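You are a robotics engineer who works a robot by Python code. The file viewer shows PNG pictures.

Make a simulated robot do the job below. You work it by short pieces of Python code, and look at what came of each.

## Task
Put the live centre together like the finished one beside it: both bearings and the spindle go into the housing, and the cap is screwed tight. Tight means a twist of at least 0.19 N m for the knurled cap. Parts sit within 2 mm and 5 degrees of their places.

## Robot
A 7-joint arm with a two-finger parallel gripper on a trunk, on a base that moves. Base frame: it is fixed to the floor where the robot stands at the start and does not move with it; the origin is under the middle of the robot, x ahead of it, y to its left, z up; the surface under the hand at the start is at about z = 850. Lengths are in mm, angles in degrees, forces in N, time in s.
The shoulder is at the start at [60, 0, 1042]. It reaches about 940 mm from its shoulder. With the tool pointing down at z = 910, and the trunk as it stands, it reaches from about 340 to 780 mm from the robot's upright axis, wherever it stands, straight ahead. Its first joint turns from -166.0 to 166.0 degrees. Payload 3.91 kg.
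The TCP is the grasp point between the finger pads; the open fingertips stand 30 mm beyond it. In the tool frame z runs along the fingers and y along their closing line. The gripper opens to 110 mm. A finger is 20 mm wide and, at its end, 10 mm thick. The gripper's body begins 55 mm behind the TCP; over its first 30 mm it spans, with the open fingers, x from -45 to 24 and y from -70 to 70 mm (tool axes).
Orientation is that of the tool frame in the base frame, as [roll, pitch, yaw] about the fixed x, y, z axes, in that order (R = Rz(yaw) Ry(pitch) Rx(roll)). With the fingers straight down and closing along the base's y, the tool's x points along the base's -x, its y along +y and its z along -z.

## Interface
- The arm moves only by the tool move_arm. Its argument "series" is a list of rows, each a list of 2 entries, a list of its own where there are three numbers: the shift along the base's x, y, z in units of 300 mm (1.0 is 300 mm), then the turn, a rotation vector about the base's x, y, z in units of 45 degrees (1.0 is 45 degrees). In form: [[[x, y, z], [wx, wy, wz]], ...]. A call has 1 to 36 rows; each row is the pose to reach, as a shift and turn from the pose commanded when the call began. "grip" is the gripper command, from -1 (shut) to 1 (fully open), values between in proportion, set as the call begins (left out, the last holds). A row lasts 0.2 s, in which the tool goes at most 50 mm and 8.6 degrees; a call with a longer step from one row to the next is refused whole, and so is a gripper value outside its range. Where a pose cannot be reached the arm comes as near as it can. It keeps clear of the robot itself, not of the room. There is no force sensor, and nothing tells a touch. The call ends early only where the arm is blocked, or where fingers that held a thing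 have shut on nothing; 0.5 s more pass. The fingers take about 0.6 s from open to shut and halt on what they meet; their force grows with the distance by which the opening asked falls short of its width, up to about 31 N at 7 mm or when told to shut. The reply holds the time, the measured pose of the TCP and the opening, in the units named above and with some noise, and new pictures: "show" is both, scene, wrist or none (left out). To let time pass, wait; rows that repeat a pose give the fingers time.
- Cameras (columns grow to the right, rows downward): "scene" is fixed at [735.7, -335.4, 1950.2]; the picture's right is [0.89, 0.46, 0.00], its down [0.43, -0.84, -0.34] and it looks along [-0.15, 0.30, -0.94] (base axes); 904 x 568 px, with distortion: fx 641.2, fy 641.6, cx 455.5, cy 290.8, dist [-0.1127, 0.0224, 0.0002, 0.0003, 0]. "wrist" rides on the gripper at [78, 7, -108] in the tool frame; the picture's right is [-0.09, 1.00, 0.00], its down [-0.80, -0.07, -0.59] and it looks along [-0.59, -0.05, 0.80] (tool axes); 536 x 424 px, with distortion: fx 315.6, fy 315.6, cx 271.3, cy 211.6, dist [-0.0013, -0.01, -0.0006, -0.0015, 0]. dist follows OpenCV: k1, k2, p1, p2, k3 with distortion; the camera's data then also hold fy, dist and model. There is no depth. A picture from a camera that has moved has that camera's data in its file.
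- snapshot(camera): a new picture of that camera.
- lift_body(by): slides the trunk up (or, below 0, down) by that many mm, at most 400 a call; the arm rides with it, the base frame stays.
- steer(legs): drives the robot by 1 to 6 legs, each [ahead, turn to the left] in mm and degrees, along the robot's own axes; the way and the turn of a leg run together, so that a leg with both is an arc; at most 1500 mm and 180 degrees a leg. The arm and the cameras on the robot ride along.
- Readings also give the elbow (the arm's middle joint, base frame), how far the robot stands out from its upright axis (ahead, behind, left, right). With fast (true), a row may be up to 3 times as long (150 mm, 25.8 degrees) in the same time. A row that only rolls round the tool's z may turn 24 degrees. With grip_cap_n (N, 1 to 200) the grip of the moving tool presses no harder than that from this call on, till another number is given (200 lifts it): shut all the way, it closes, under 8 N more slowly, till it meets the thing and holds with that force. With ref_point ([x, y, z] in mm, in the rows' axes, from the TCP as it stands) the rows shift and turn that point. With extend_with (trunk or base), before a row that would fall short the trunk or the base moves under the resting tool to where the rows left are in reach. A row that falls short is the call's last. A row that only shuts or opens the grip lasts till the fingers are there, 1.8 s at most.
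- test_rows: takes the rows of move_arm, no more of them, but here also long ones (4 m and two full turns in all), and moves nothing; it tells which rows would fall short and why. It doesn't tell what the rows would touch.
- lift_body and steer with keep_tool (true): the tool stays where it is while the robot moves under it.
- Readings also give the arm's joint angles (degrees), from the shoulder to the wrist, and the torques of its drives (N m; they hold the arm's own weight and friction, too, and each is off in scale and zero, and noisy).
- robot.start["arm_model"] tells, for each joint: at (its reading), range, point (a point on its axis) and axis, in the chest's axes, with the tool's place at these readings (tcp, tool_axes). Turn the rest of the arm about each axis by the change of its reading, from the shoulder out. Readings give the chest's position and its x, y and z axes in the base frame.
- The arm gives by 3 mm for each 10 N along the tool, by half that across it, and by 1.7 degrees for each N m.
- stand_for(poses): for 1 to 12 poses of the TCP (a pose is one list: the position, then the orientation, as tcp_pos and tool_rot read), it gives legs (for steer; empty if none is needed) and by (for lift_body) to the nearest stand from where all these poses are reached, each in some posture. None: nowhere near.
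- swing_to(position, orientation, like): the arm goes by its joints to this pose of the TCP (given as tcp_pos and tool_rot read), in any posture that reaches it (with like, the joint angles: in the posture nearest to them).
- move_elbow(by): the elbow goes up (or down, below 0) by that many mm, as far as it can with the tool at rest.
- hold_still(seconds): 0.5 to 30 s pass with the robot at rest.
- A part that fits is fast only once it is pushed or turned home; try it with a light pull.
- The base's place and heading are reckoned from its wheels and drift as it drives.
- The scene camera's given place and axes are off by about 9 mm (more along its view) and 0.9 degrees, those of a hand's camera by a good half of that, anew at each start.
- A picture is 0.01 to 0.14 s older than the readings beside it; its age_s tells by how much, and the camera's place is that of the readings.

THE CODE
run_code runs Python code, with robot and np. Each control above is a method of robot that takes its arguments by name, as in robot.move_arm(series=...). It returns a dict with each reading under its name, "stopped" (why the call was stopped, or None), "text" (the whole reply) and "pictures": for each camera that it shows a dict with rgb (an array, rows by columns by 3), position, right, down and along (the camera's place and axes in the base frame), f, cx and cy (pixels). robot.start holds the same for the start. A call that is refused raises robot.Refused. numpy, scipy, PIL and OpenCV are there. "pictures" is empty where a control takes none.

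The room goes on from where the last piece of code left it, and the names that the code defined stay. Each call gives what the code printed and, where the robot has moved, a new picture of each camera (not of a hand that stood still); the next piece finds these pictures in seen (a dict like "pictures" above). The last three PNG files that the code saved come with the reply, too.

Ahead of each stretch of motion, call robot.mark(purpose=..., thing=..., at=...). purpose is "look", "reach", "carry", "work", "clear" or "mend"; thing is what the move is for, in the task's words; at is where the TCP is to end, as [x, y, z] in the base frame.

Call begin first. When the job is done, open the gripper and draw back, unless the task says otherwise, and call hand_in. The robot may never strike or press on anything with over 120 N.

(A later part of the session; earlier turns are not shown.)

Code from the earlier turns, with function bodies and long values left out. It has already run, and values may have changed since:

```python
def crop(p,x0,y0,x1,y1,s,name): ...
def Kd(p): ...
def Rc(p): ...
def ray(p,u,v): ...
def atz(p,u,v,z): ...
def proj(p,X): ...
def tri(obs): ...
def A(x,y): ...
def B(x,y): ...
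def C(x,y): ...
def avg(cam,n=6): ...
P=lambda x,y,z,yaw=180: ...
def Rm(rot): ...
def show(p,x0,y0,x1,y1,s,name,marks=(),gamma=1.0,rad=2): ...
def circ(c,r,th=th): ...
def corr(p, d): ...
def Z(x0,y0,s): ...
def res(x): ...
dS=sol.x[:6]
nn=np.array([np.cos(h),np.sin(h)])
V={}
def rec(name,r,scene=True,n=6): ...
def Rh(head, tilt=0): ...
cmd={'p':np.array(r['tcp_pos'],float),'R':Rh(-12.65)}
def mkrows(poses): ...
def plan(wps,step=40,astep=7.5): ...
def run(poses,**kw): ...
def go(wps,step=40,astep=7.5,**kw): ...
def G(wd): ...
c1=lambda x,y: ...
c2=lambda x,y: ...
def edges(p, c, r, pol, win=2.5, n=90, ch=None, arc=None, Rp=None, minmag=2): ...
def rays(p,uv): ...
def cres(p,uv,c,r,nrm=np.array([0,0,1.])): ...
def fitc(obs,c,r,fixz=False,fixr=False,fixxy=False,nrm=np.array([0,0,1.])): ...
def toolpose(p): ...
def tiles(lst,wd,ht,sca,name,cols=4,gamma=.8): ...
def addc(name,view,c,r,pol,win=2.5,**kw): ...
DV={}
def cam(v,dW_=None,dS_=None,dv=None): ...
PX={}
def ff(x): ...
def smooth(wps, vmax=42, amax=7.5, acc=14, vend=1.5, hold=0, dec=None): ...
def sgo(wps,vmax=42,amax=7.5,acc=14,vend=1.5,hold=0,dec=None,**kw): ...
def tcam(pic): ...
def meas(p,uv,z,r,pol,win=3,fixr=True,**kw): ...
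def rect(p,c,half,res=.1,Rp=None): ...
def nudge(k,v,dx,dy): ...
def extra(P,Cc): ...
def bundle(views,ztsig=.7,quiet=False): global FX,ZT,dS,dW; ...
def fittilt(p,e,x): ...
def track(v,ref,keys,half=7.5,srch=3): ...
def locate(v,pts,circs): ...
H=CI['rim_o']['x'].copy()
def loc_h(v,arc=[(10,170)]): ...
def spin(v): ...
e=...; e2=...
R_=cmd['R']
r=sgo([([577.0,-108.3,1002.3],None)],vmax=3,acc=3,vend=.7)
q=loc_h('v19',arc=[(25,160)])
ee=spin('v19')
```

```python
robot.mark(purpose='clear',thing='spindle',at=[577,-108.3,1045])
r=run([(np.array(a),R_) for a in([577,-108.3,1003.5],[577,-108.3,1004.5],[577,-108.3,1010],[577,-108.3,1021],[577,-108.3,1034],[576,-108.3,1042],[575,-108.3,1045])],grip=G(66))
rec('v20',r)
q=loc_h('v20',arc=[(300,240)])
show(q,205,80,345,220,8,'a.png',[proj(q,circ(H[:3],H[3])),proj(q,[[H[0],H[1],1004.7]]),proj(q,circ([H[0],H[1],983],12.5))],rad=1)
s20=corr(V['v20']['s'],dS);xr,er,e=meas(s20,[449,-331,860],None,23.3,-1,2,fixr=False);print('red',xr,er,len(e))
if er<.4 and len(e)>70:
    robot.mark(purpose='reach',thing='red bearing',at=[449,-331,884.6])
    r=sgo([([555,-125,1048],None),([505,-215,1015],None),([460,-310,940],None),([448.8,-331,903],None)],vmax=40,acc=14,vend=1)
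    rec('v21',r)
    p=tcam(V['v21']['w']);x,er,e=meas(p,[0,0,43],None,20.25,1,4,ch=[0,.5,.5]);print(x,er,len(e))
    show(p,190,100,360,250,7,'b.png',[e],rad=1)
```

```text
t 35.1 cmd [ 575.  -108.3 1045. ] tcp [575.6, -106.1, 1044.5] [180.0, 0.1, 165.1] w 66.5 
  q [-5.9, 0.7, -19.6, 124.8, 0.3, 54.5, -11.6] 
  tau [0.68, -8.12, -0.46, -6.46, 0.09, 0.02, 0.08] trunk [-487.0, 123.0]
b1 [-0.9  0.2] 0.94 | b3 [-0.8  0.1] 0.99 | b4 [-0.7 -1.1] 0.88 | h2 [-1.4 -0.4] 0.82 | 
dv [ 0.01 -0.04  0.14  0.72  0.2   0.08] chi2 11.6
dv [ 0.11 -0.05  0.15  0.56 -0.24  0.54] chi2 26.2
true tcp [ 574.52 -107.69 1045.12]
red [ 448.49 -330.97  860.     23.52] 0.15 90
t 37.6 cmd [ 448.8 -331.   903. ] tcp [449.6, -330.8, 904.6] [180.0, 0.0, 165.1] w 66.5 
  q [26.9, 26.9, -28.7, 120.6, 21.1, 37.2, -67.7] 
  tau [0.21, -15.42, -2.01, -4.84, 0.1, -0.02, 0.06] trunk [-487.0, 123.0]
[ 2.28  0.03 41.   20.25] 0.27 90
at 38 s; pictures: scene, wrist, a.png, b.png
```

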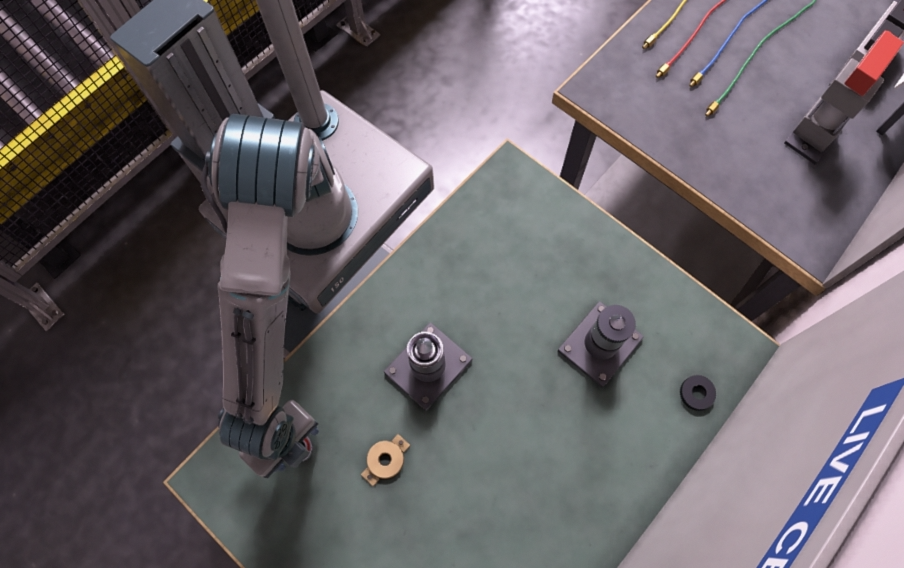

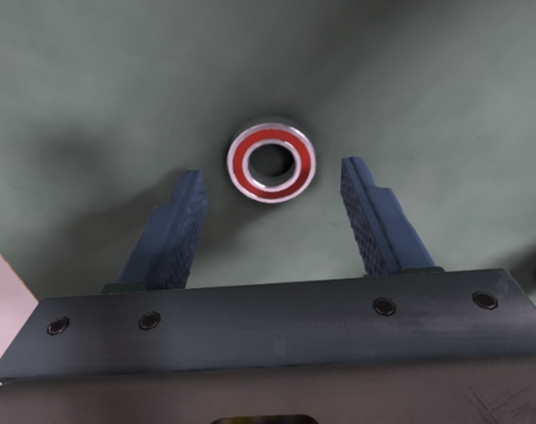

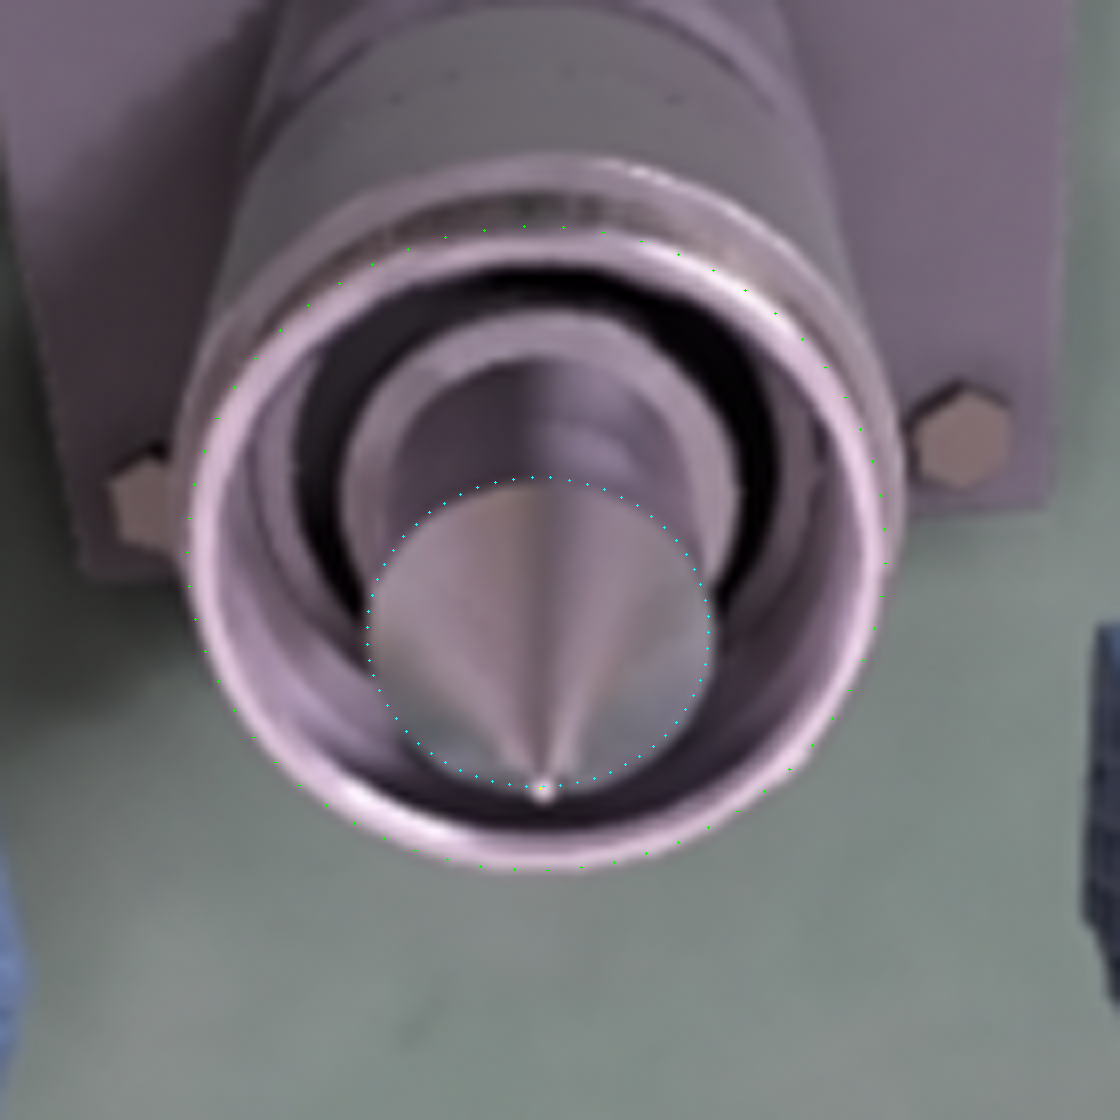

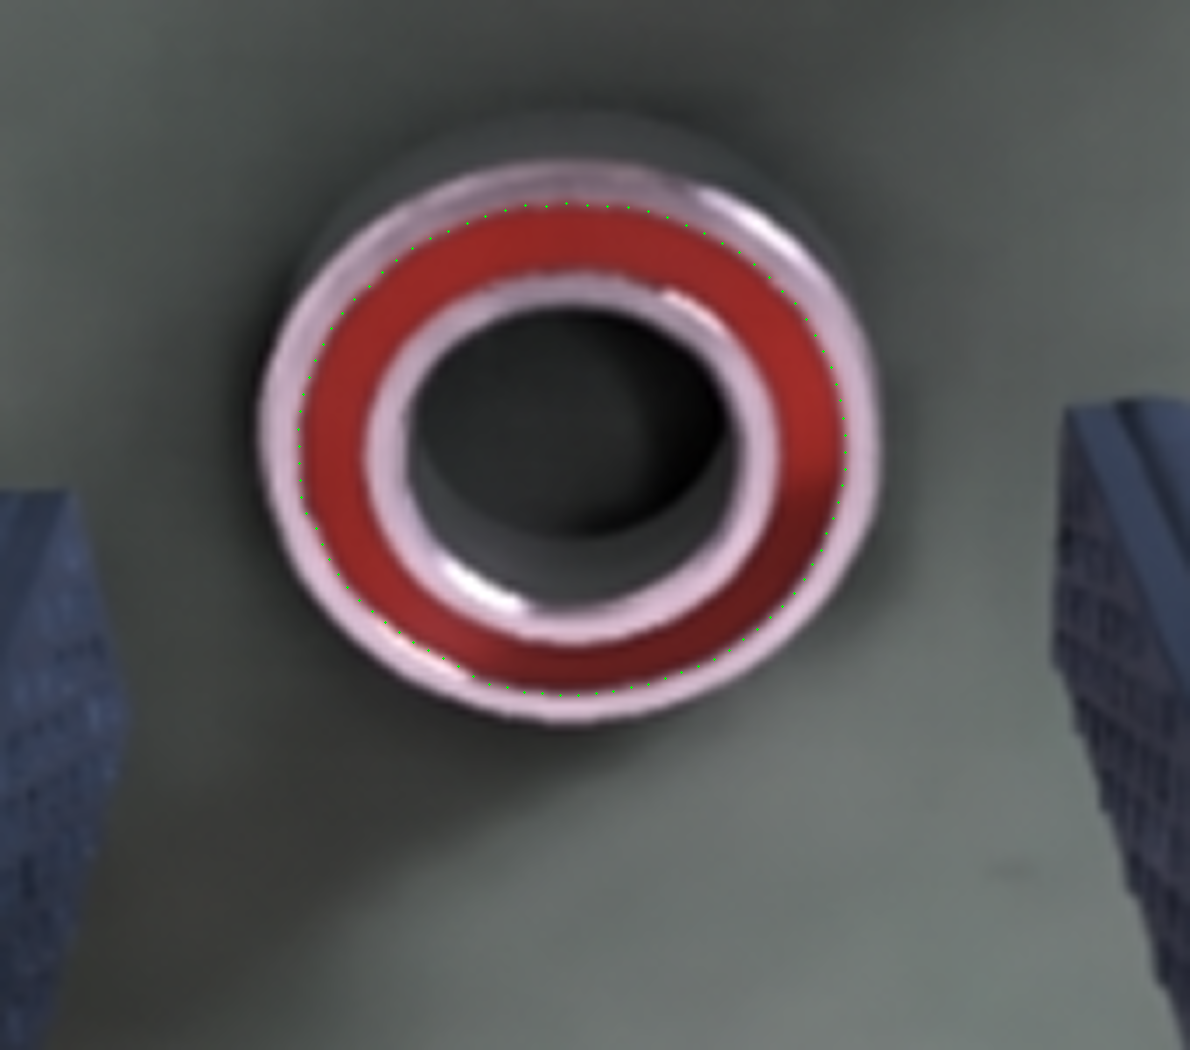

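```python
xa,ea,_=meas(tcam(V['v6']['w']),[2,0,42],None,23.4,-1,1.5,arc=[(160,20)]);print('steel outer',xa,ea)
xo,eo,_=meas(p,[1,0,45],None,23.4,-1,1.5,arc=[(160,20)]);print('red outer',xo,eo)
xa2,ea,_=meas(tcam(V['v6']['w']),[2,0,42],None,23.4,-1,1.5);xo2,eo,_=meas(p,[1,0,45],None,23.4,-1,1.5);print(xa2,xo2)
zr=41.18+xo2[2]-xa2[2]
xx,_=fitc([(p,e)],[1,0,zr],20.6,fixz=True);print(xx,toolpose(V['v21']['w'])[0])
show(p,215,105,330,215,9,'b.png',[proj(p,circ(xx[:3]+[0,0,.6],23.5)),proj(p,circ(xx[:3]+[0,0,11.4],23.5)),proj(p,circ(xx[:3]+[0,0,11.4],12.5))],rad=1,gamma=.7)
```

```text
steel outer [ 1.11 -0.37 42.84 23.4 ] 0.25
red outer [ 0.28 -0.24 44.92 23.4 ] 0.29
[ 2.38 -0.28 41.19 23.4 ] [ 1.19 -0.16 43.72 23.4 ]
[ 0.83 -0.09 43.71 20.63] [ 450.23 -331.88  904.34]
at 38 s; pictures: b.png
```

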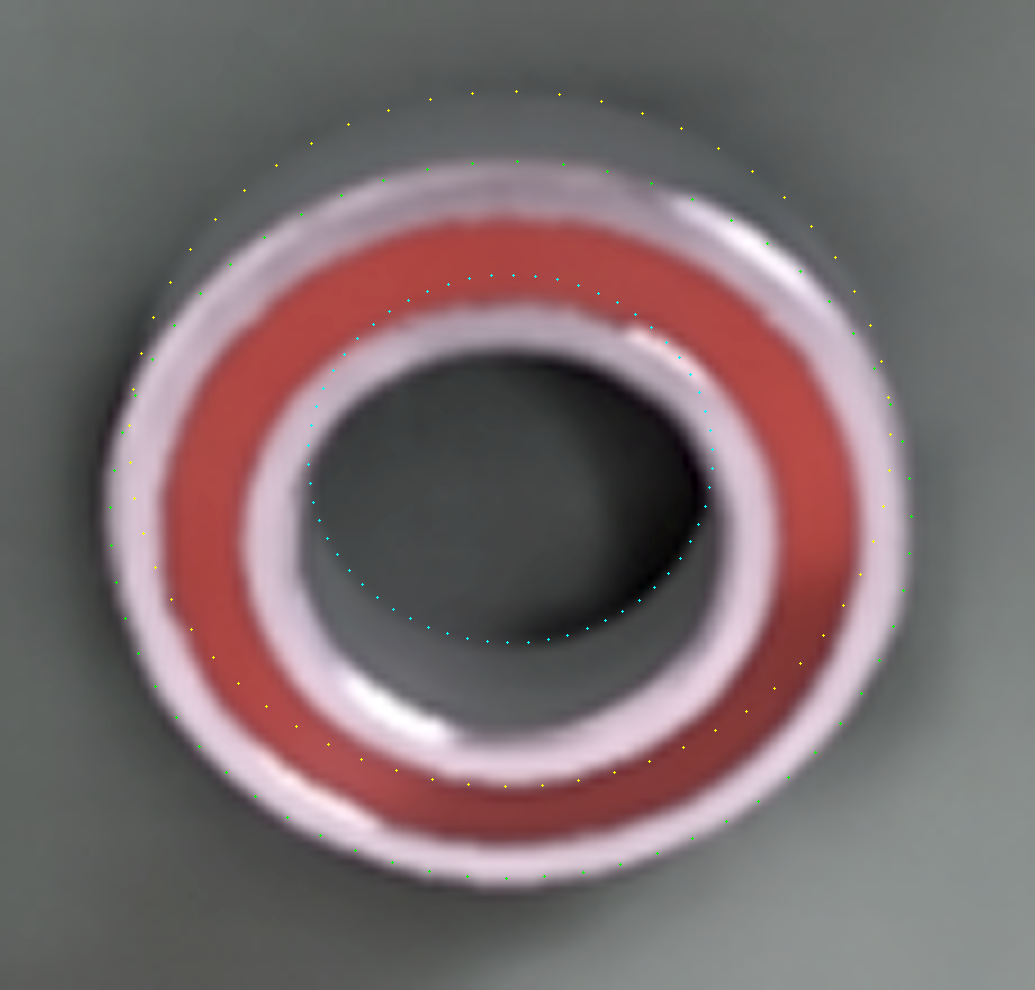

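```python
RR=20.62
r=sgo([([448.4,-330.9,884.2],None)],vmax=10,acc=8,vend=.8,grip=G(60))
rec('v22',r,scene=False)
p=tcam(V['v22']['w']);x,er,e=meas(p,[0.3,0,24.5],None,RR,1,3,ch=[0,.5,.5]);print(x,er,len(e))
if er<.5 and len(e)>60 and abs(x[0])<2.5 and abs(x[1])<3 and 22.8<x[2]<25.6:
    r=run([(cmd['p'],cmd['R'])],grip=-1)
    rec('v23',r,scene=False)
    p=tcam(V['v23']['w']);x,er,e=meas(p,[x[0],0,x[2]],None,RR,1,3,ch=[0,.5,.5]);print(x,er,len(e),fittilt(p,e,x))
show(p,190,120,360,270,7,'a.png',[e],rad=1)
```

```text
t 38.7 cmd [ 448.4 -330.9  884.2] tcp [447.9, -333.3, 883.0] [180.0, 0.0, 165.1] w 59.4 
  q [28.7, 29.2, -26.8, 121.1, 23.0, 34.6, -69.4] 
  tau [0.62, -15.39, -2.35, -5.05, 0.11, -0.02, 0.02] trunk [-487.0, 123.0]
[-0.09  1.02 23.62 20.62] 0.31 90
t 39.7 cmd [ 448.4 -330.9  884.2] tcp [447.9, -333.4, 883.1] [-179.9, 0.1, 165.0] w 45.7 
  q [28.7, 29.2, -26.9, 121.1, 22.9, 34.5, -69.4] 
  tau [0.33, -15.36, -2.11, -4.56, 0.06, 0.02, 0.04] trunk [-487.0, 123.0]
[-0.37 -0.11 24.05 20.62] 0.31 90 (array([-0.92, -0.15, 25.04]), array([-1.42,  0.07]), np.float64(0.2122060777047665))
at 40 s; pictures: scene, wrist, a.png
```

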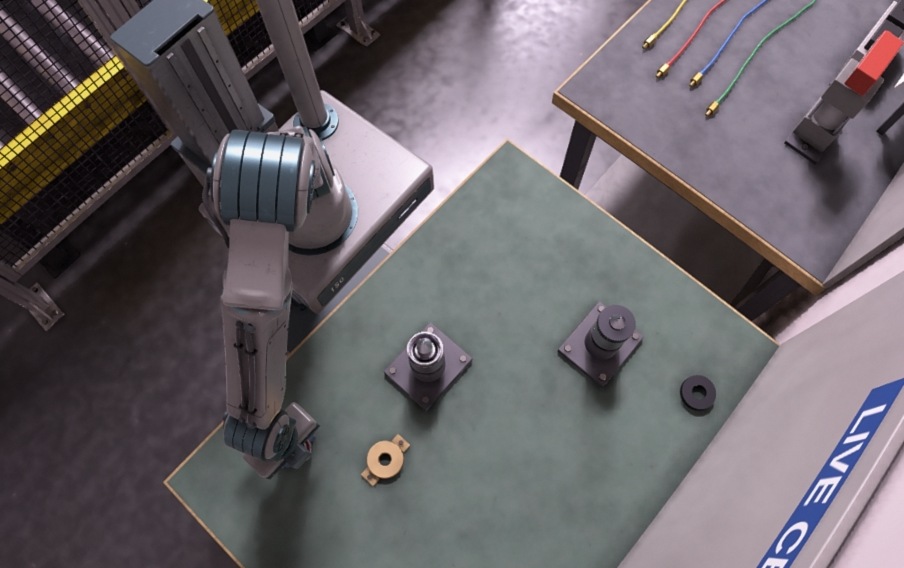

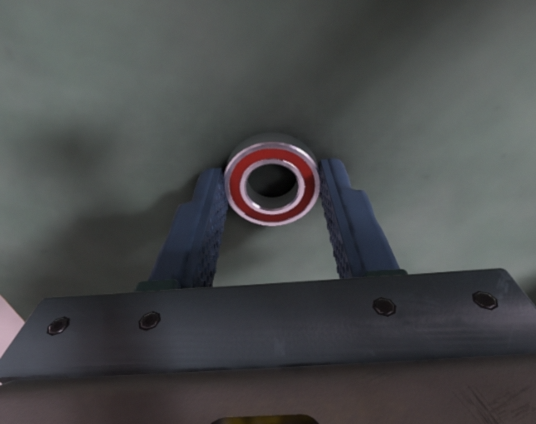

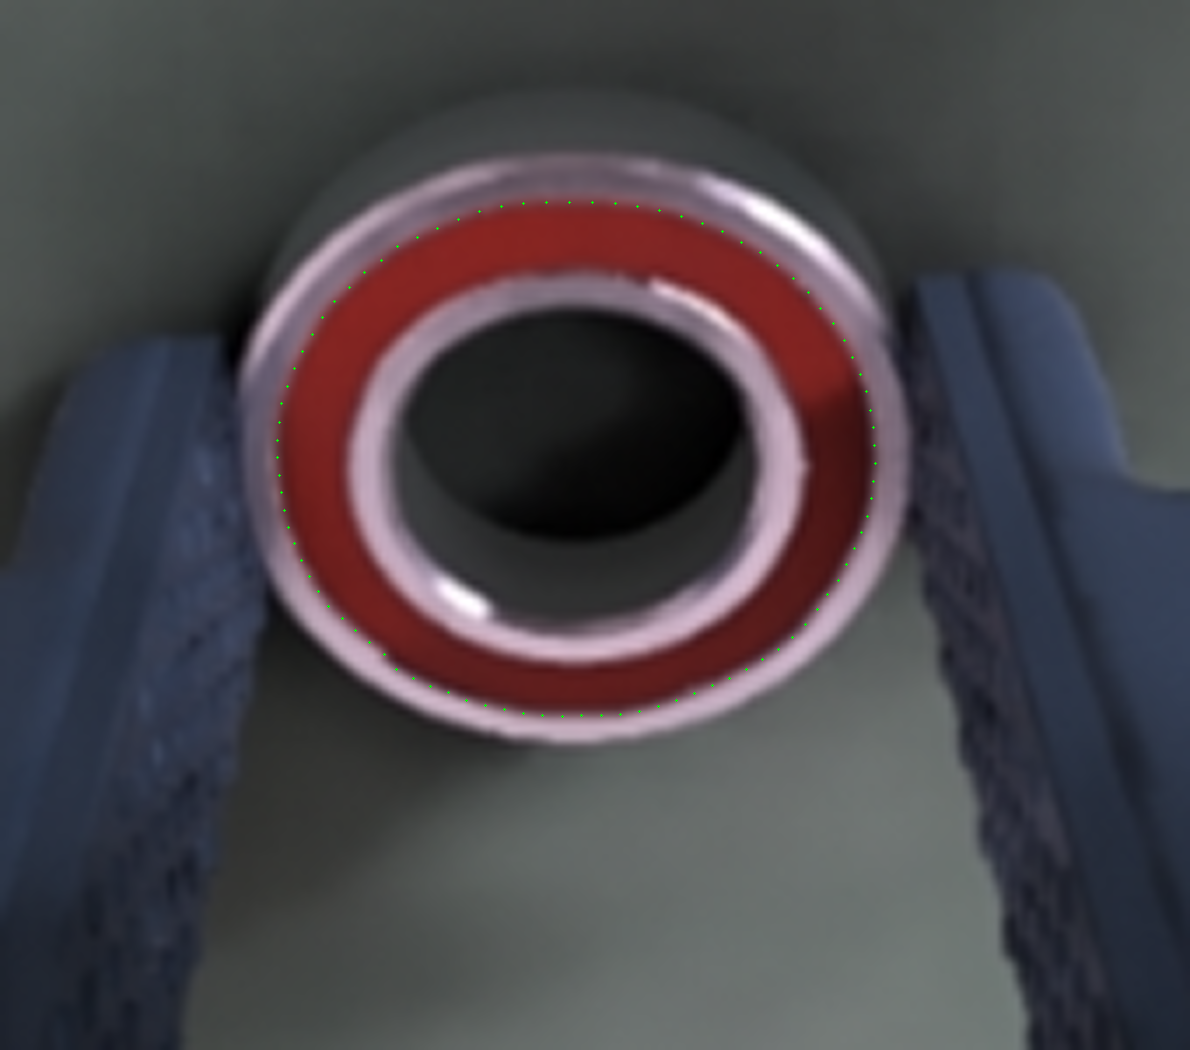

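```python
robot.mark(purpose='carry',thing='red bearing over the spindle into the housing',at=[578.5,-109,1003])
r=sgo([([450,-329,915],None),([480,-278,1000],None),([530,-190,1058],None),([566,-128,1066],None),([577.6,-108.8,1055],None),([577.6,-108.8,1026],None)],vmax=38,acc=12,dec=6,vend=.8)
rec('v24',r,scene=False)
q=loc_h('v24',arc=[(20,160)])
def red(v):
    q=cam(v);xb,er,e=meas(q,V[v]['tp'][0]+DV[v][3:]+[.4,0,-24],None,RR,1,ch=[0,.5,.5],arc=[(290,250)]);print('held',xb,er,'offset',H[:3]-xb[:3],fittilt(q,e,xb))
    print('in tool',fitc([(tcam(q),e)],[0,0,24],RR,fixr=True));return xb,e
xb,e=red('v24')
show(q,205,90,345,240,7,'a.png',[proj(q,circ(H[:3],H[3])),e],rad=1)
```

```text
t 43.1 cmd [ 577.6 -108.8 1026. ] tcp [577.7, -107.4, 1026.7] [180.0, 0.1, 165.0] w 45.7 
  q [-5.8, 2.9, -19.7, 126.1, 1.3, 51.2, -12.3] 
  tau [0.37, -9.07, -0.33, -6.47, 0.15, 0.01, 0.05] trunk [-487.0, 123.0]
b1 [0.5 1.1] 0.94 | b3 [0.6 0.7] 0.99 | b4 [ 0.5 -0.4] 0.88 | h2 [0.4 0.7] 0.97 | 
dv [-0.02  0.04  0.09 -0.5  -0.42  0.41] chi2 12.5
dv [ 0.07  0.1   0.1  -0.3  -0.79  0.52] chi2 16.6
true tcp [ 578.26 -107.98 1025.94]
held [ 578.73 -108.17 1001.57   20.62] 0.33 offset [  0.2   -0.82 -29.21] (array([ 578.95, -108.27, 1001.2 ]), array([-0.99, -0.3 ]), np.float64(0.2848586219237973))
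in tool (array([-0.46, -0.07, 24.37, 20.62]), 0.35)
at 43 s; pictures: scene, wrist, a.png
```

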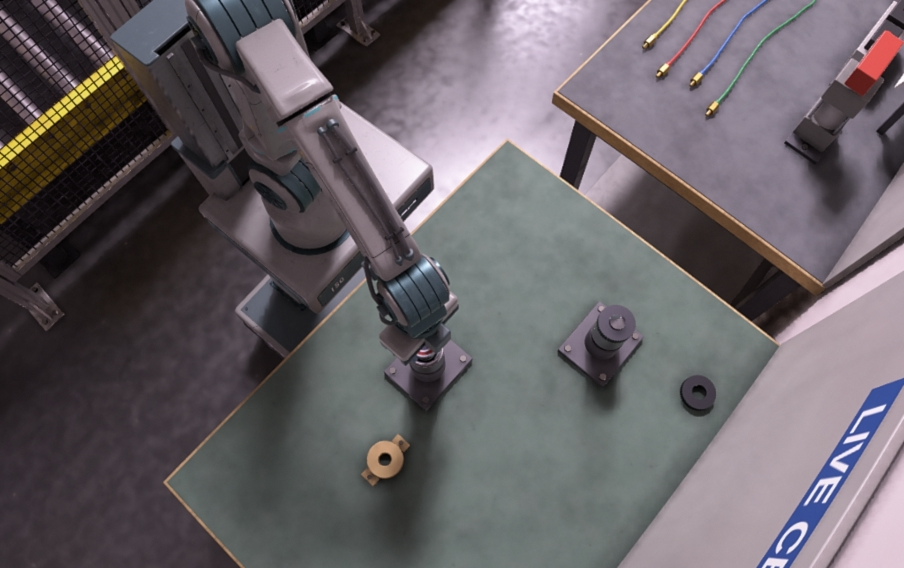

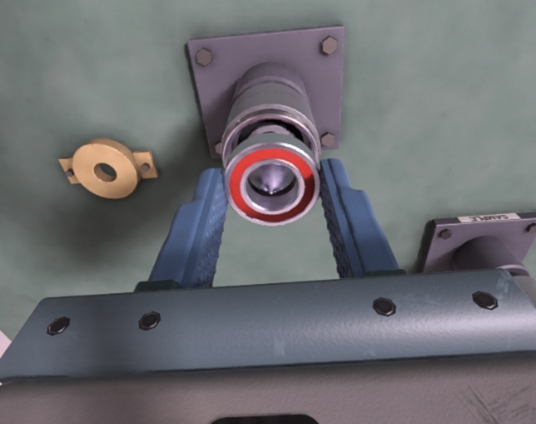

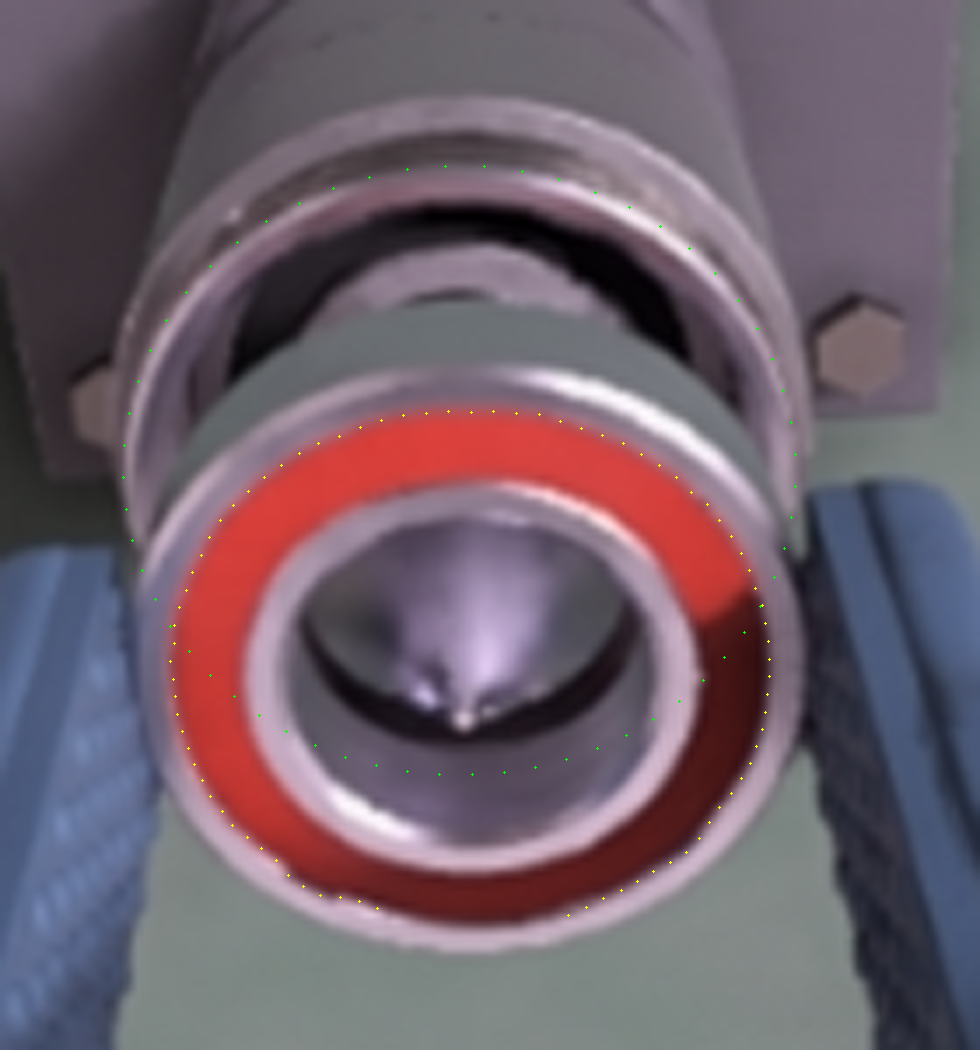

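```python
r=sgo([([577.75,-109.35,1022],None),([577.75,-109.35,1010.5],None)],vmax=3.5,acc=4,vend=.8)
rec('v25',r,scene=False)
q=loc_h('v25',arc=[(25,155)])
xb,e=red('v25')
show(q,205,90,345,240,7,'a.png',[proj(q,circ(H[:3],H[3])),e],rad=1)
```

```text
t 44.6 cmd [ 577.75 -109.35 1010.5 ] tcp [578.2, -109.0, 1009.9] [180.0, 0.0, 165.0] w 45.7 
  q [-5.4, 4.6, -19.7, 127.3, 2.1, 48.4, -13.3] 
  tau [0.45, -9.62, -0.53, -6.49, 0.02, 0.01, 0.06] trunk [-487.0, 123.0]
b1 [0.6 1.4] 0.93 | b3 [0.6 1.2] 0.99 | b4 [0.5 1.2] 0.91 | h2 [0.4 1.3] 0.97 | 
dv [-0.05  0.03  0.02 -0.5  -1.06  0.14] chi2 3.7
dv [-0.04  0.01  0.02 -0.57 -1.11  0.12] chi2 4.4
true tcp [ 578.73 -109.29 1009.64]
held [ 579.04 -109.5   985.61   20.62] 0.31 offset [ -0.12   0.51 -13.25] (array([ 579.49, -109.63,  984.85]), array([-1.23,  0.52]), np.float64(0.2301635218148804))
in tool (array([-0.31, -0.12, 24.  , 20.62]), 0.33)
at 45 s; pictures: scene, wrist, a.png
```

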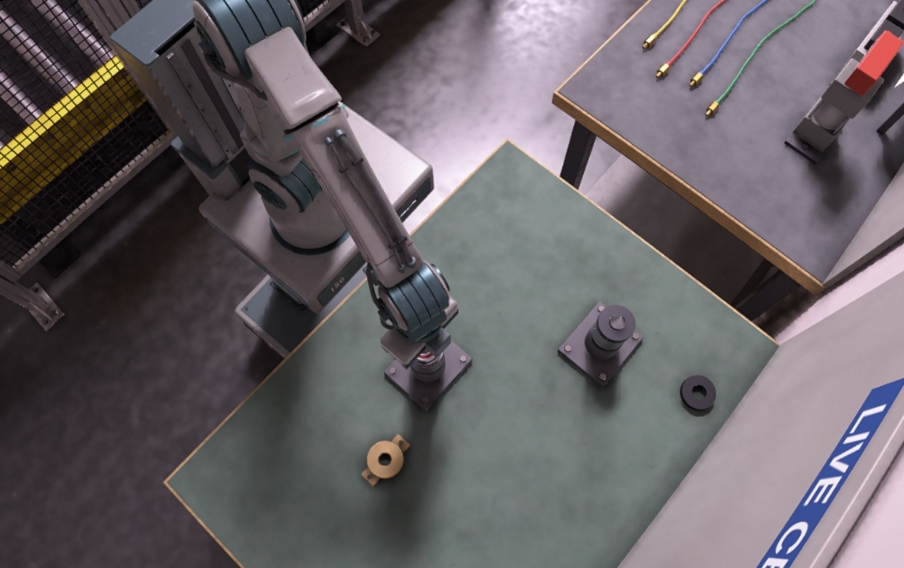

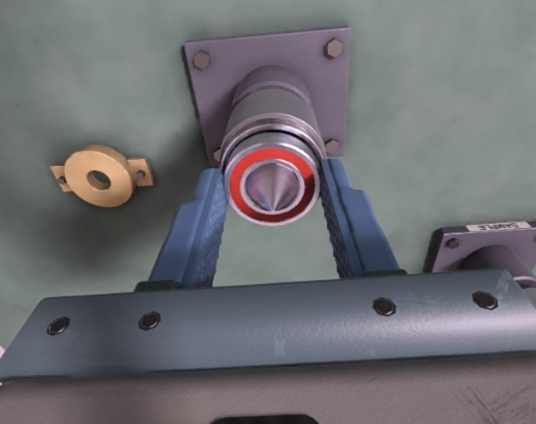

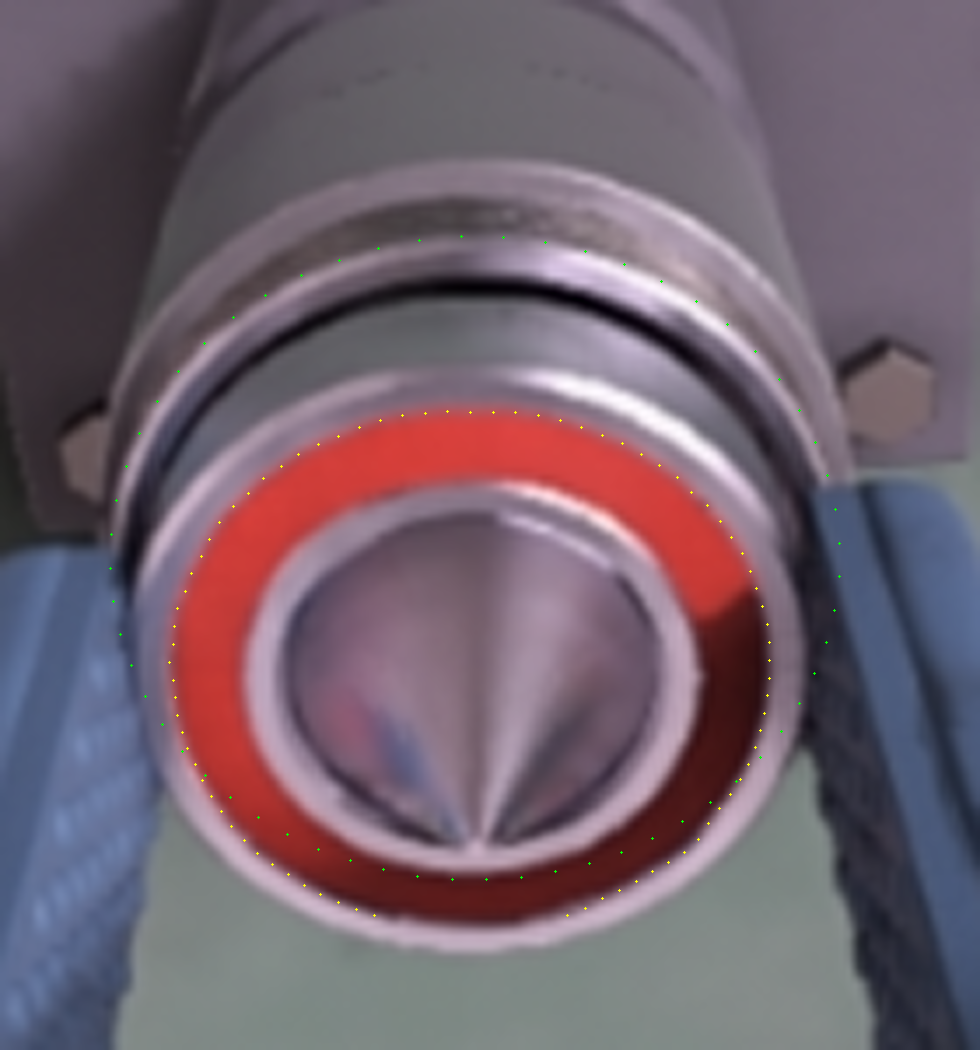

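```python
r=sgo([([577.65,-108.95,1003.8],None)],vmax=3,acc=3,vend=.7)
rec('v26',r,scene=False)
q=loc_h('v26',arc=[(25,155)])
xb,e=red('v26')
xt,_=fitc([(tcam(q),e)],[0,0,24],RR,fixr=True)
if xb[2]<981 and abs(xt[2]-24)<.8:
    robot.mark(purpose='clear',thing='red bearing',at=[577.7,-109,1004.5])
    r=run([(np.array([577.65,-108.95,1004.4]),cmd['R'])]*2,grip=G(58))
    rec('v27',r)
    q=loc_h('v27',arc=[(20,150),(185,350)])
    xb,er,e=meas(q,[H[0],H[1],970.5],None,RR,1,2,ch=[0,.5,.5],arc=[(300,240)]);print('red',xb,er,fittilt(q,e,xb),fitc([(q,e)],np.r_[H[:2],970],RR,fixxy=True))
show(q,205,90,345,240,7,'a.png',[proj(q,circ(H[:3],H[3])),e],rad=1)
```

```text
t 45.8 cmd [ 577.65 -108.95 1003.8 ] tcp [578.7, -108.1, 1004.5] [180.0, 0.0, 165.0] w 45.7 
  q [-5.3, 5.2, -19.7, 127.7, 2.4, 47.4, -13.5] 
  tau [0.37, -9.56, -0.28, -6.56, 0.16, 0.26, 0.02] trunk [-487.0, 123.0]
b1 [0.5 0.9] 0.93 | b3 [0.7 1. ] 0.99 | b4 [0.9 0.8] 0.86 | h2 [0.5 0.4] 0.96 | 
dv [-0.03  0.03  0.06 -0.43 -0.77 -0.47] chi2 3.2
dv [-0.01  0.05  0.06 -0.35 -0.85 -0.43] chi2 4.2
true tcp [ 578.86 -108.78 1004.45]
held [ 579.15 -108.94  980.5    20.62] 0.3 offset [-0.23 -0.05 -8.14] (array([ 579.48, -109.06,  979.91]), array([-1.16, -0.16]), np.float64(0.2314687373790057))
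in tool (array([-0.27, -0.11, 23.96, 20.62]), 0.31)
t 46.6 cmd [ 577.65 -108.95 1004.4 ] tcp [578.9, -107.7, 1003.9] [180.0, 0.0, 165.0] w 57.7 
  q [-5.4, 5.1, -19.7, 127.6, 2.3, 47.5, -13.4] 
  tau [0.32, -9.62, -0.47, -6.43, 0.08, 0.07, 0.04] trunk [-487.0, 123.0]
b1 [ 0.  -0.2] 0.94 | b3 [ 0.3 -0.4] 0.99 | b4 [ 0.1 -0.8] 0.86 | h2 [ 0.  -0.5] 0.9 | 
dv [ 0.02  0.01  0.07 -0.13  0.41  0.12] chi2 2.8
dv [ 0.05  0.05  0.08 -0.06  0.32  0.34] chi2 6.7
true tcp [ 578.87 -108.68 1005.33]
red [ 579.15 -109.12  972.01   20.62] 0.25 (array([ 579.19, -109.11,  971.98]), array([-0.  ,  0.42]), np.float64(0.23799940765980748)) (array([ 578.92, -108.99,  972.45,   20.55]), 0.25)
at 47 s; pictures: scene, wrist, a.png
```

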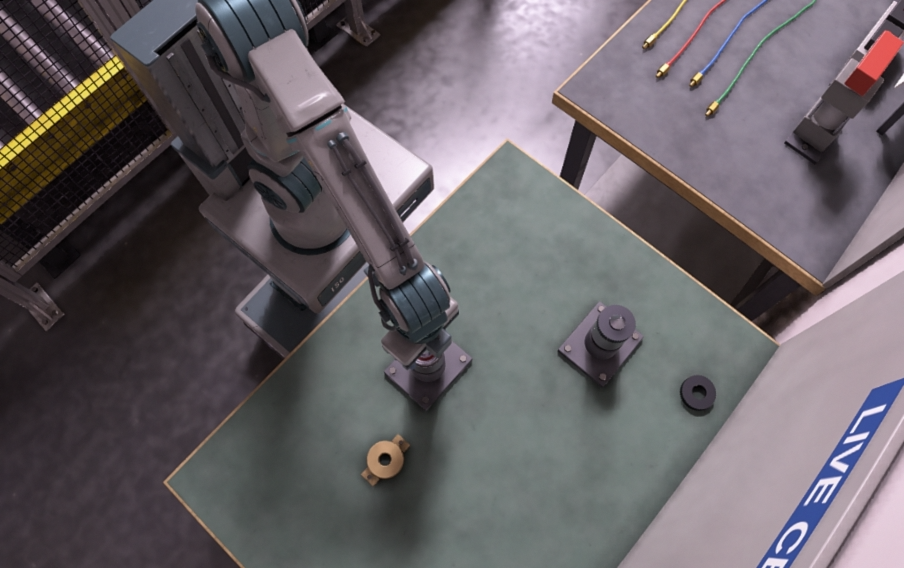

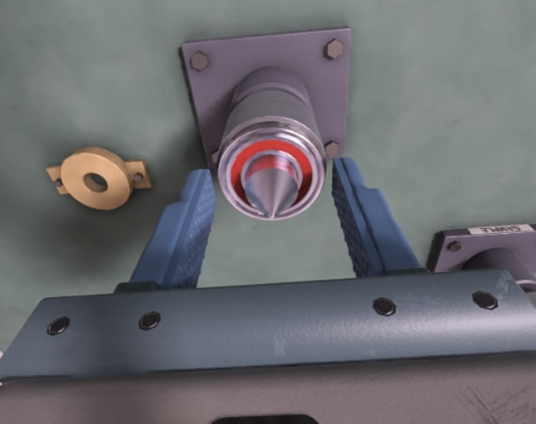

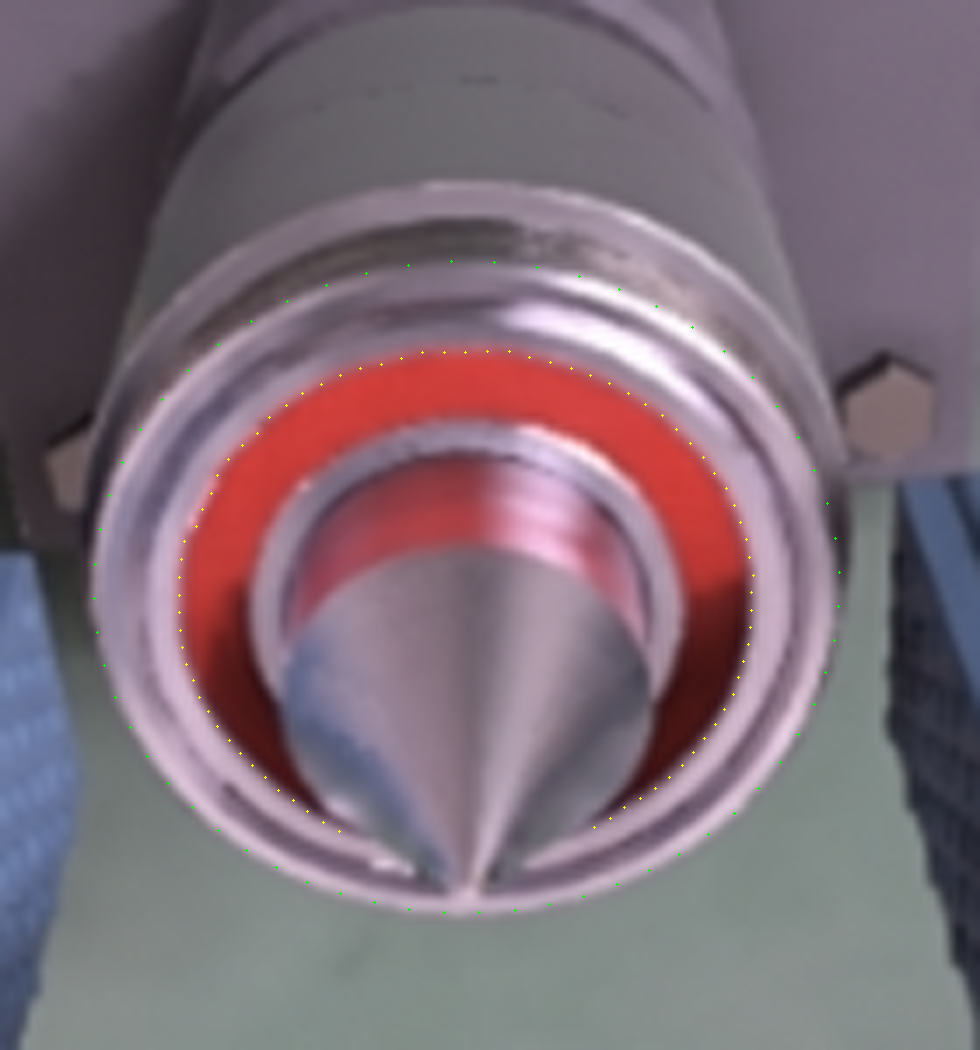

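```python
q20=cam('v20');z20=Z(205,80,8);z27=Z(205,90,7)
def zfit(q,uvs,r,z0=970): return fitc([(q,uvs)],np.r_[H[:2],z0],r,fixxy=True,fixr=True)[0][2]
print('v20 collar top',zfit(q20,[z20(545,357)],12.45),'cone base',zfit(q20,[z20(545,481)],12.45),'rim',zfit(q20,[z20(545,228)],26.64))
print('v27 red top',zfit(q,[z27(478,455)],12.6),'cone base',zfit(q,[z27(475,545)],12.45),'rim',zfit(q,[z27(475,263)],26.64),'neck foot',zfit(q,[z27(475,218)],26.64),'shoulder',zfit(q,[z27(475,182)],29))
s27=corr(V['v27']['s'],dS);s0=cam('s')
for ss in(s0,s27):
    c=atz(ss,*B(795,711),860)
    print(meas(ss,c,None,30,1,2,fixr=False,arc=[(320,190)])[:2])
print('wall',[atz(s0,*uv,848)[:2]@nn for uv in [(778,345),(618,567)]],atz(s0,*B(795,711),860)[:2]@nn)
print('sample',(PX['f2']+PX['f3'])/2,[atz(s0,*B(385,365),z) for z in(972,976,980)])
show(s27,560,270,904,568,4,'a.png',gamma=.7)
tiles([(s27,670,365),(s27,588,300)],60,60,13,'b.png',cols=2,gamma=.55)
show(V['v3']['w'],290,190,400,290,9,'c.png',gamma=.6)
```

```text
v20 collar top 959.9522880310587 cone base 983.5341732207892 rim 972.7439406486161
v27 red top 971.6992391176587 cone base 984.371861347686 rim 972.6911541147235 neck foot 964.5942306994727 shoulder 964.2967467172504
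(array([1019.03,   49.73,  860.  ,   31.89]), 0.38)
(array([1019.04,   49.7 ,  860.  ,   31.92]), 0.38)
wall [np.float64(1038.7509551711703), np.float64(1037.2518988285676)] 971.6665888235194
sample [833.08  58.93 864.45] [array([833.51,  60.94, 972.  ]), array([833.11,  59.36, 976.  ]), array([832.7 ,  57.78, 980.  ])]
at 47 s; pictures: a.png, b.png, c.png
```

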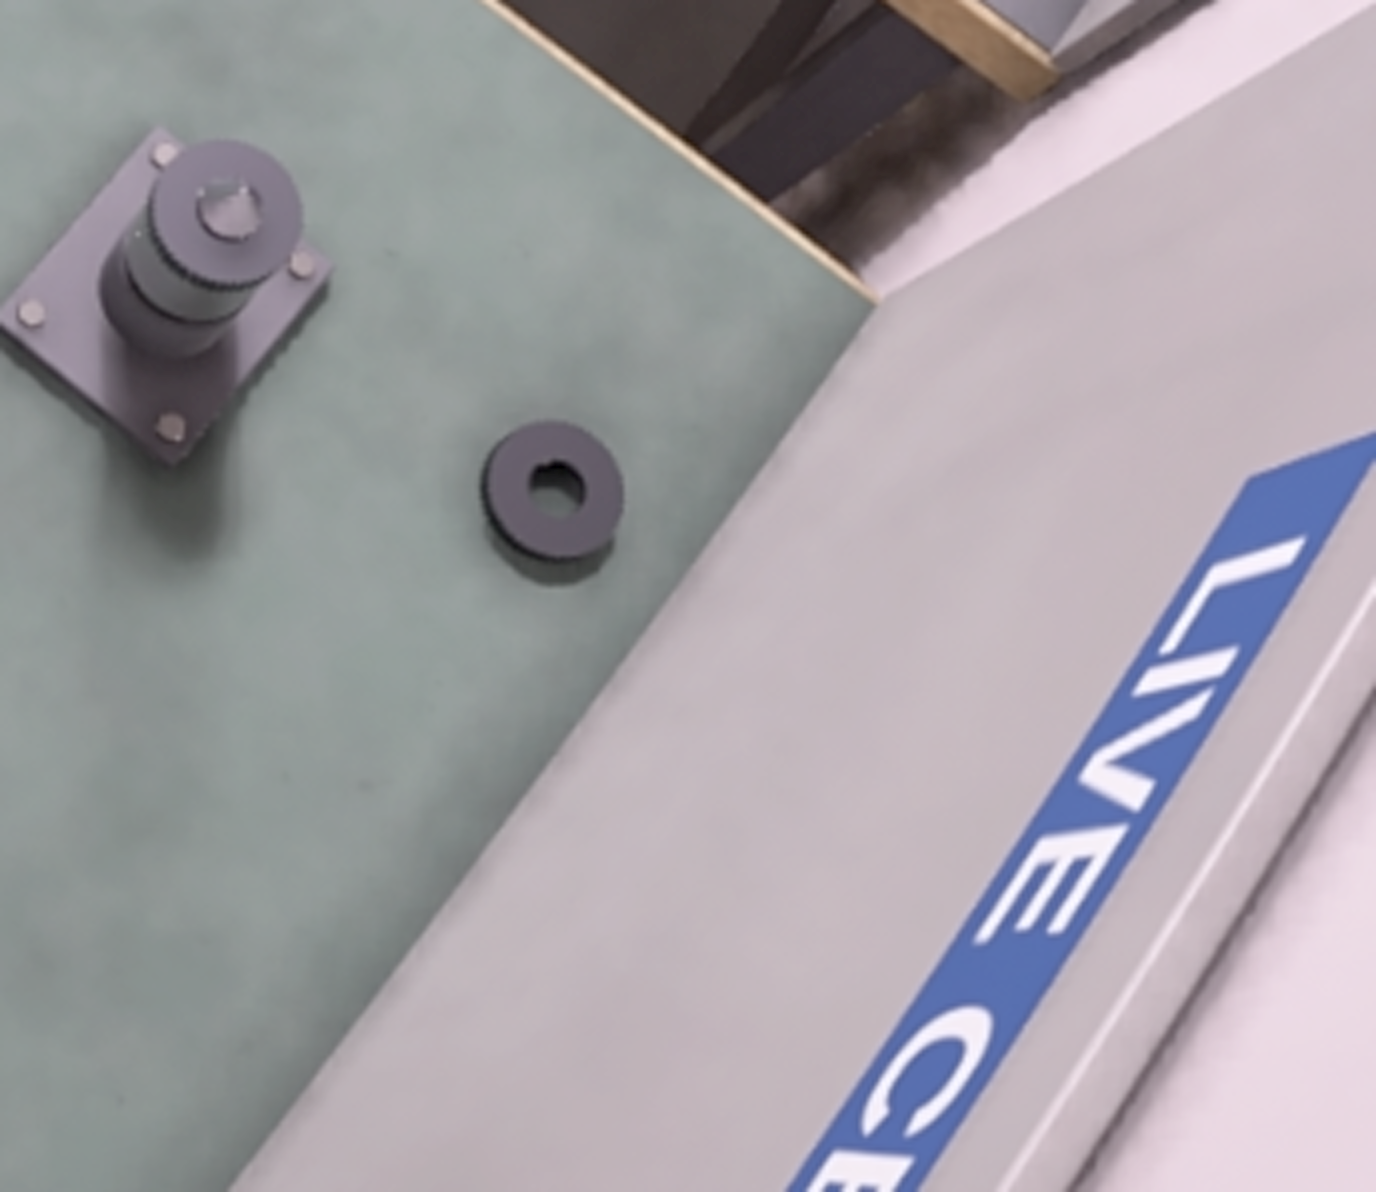

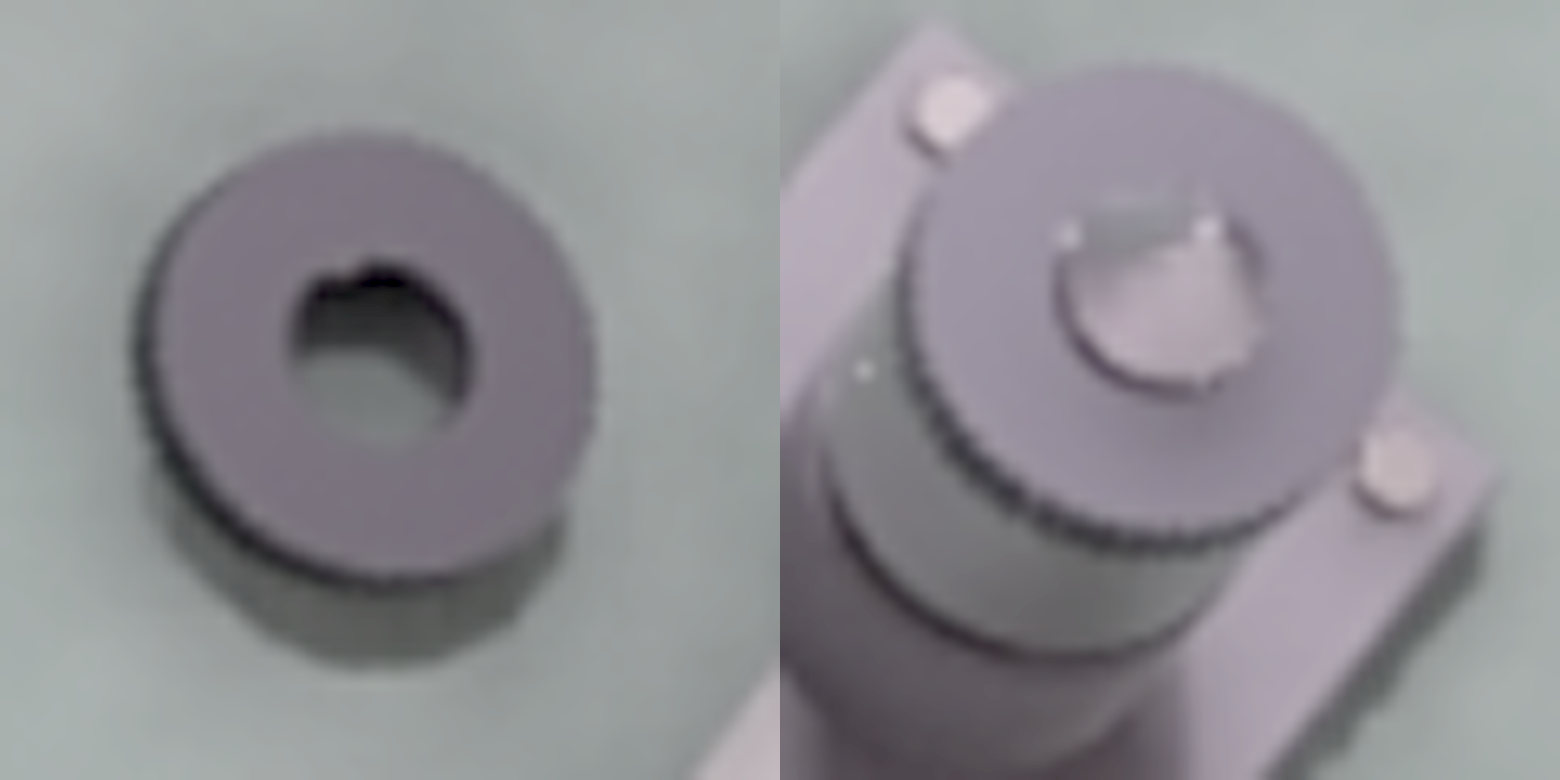

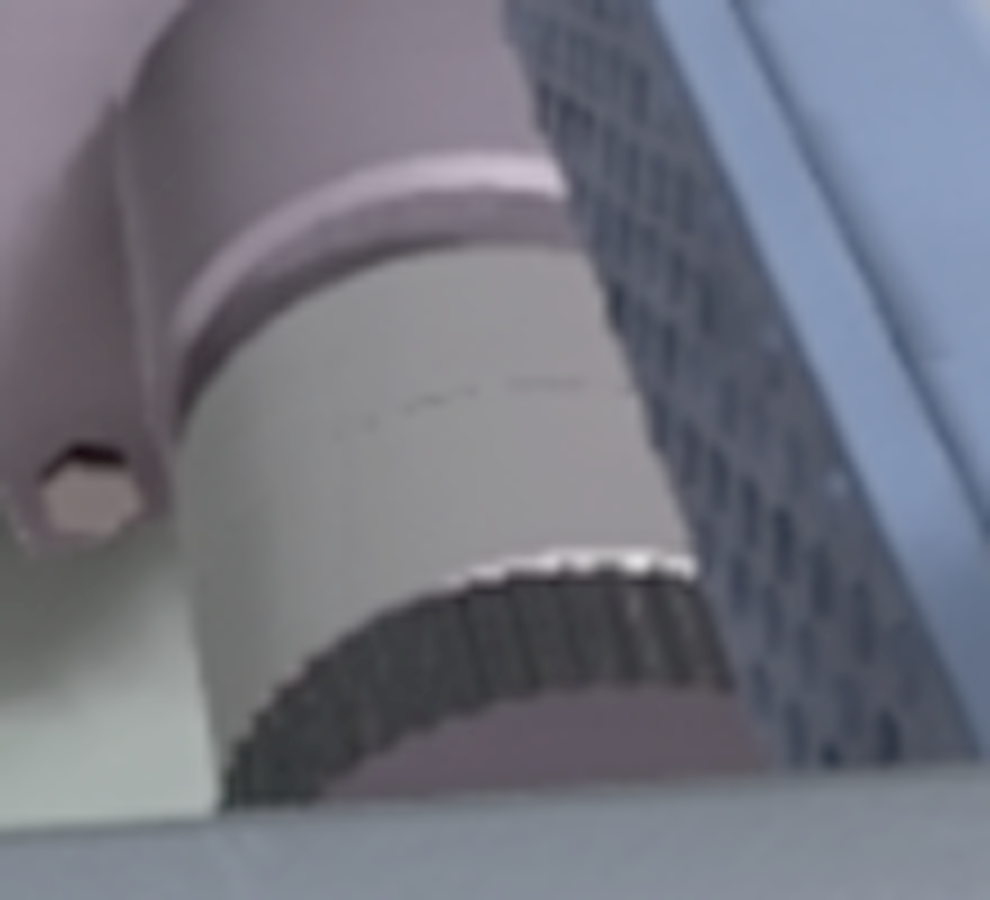

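```python
CAP=np.array([1019.4,50.0])
def cap_pose(tilt,ztip,head=-15,c=None):
    c=CAP if c is None else c
    R=Rh(head,tilt);return np.r_[c,ztip]-R@np.array([0,0,30.]),R
for tilt in(8,10,12,14):
    pg,Rg=cap_pose(tilt,852.5)
    poses=smooth([([578,-109,1040],None),([620,-100,1062],None),([880,0,1065],Rh(-15,tilt*.7)),(pg+[-25,0,150],Rg),(pg+[0,0,90],Rg),(pg,Rg)])
    print(tilt,len(poses),pg,robot.test_rows(series=mkrows(poses))['text'])
t6,R6=toolpose(V['v6']['w']);s6=corr(V['v6']['s'],dS)
box=np.array([[x_,y_,-108] for x_ in(78,103) for y_ in(-18,7,32)])
show(s6,530,120,660,260,7,'a.png',[proj(s6,box@R6.T+t6)],gamma=.5)
```

```text
8 20 [1015.37   51.08  882.21] would fall short: row 15 (row 15: the arm is stretched; short by 31.0 mm and 0.0 degrees; another posture of the arm reaches the last pose; with extend_with the robot looks for a place from which the rows are in reach)
10 20 [1014.37   51.35  882.04] every row is in reach
12 20 [1013.38   51.61  881.84] every row is in reach
14 20 [1012.39   51.88  881.61] every row is in reach
at 47 s; pictures: scene, wrist, a.png
```

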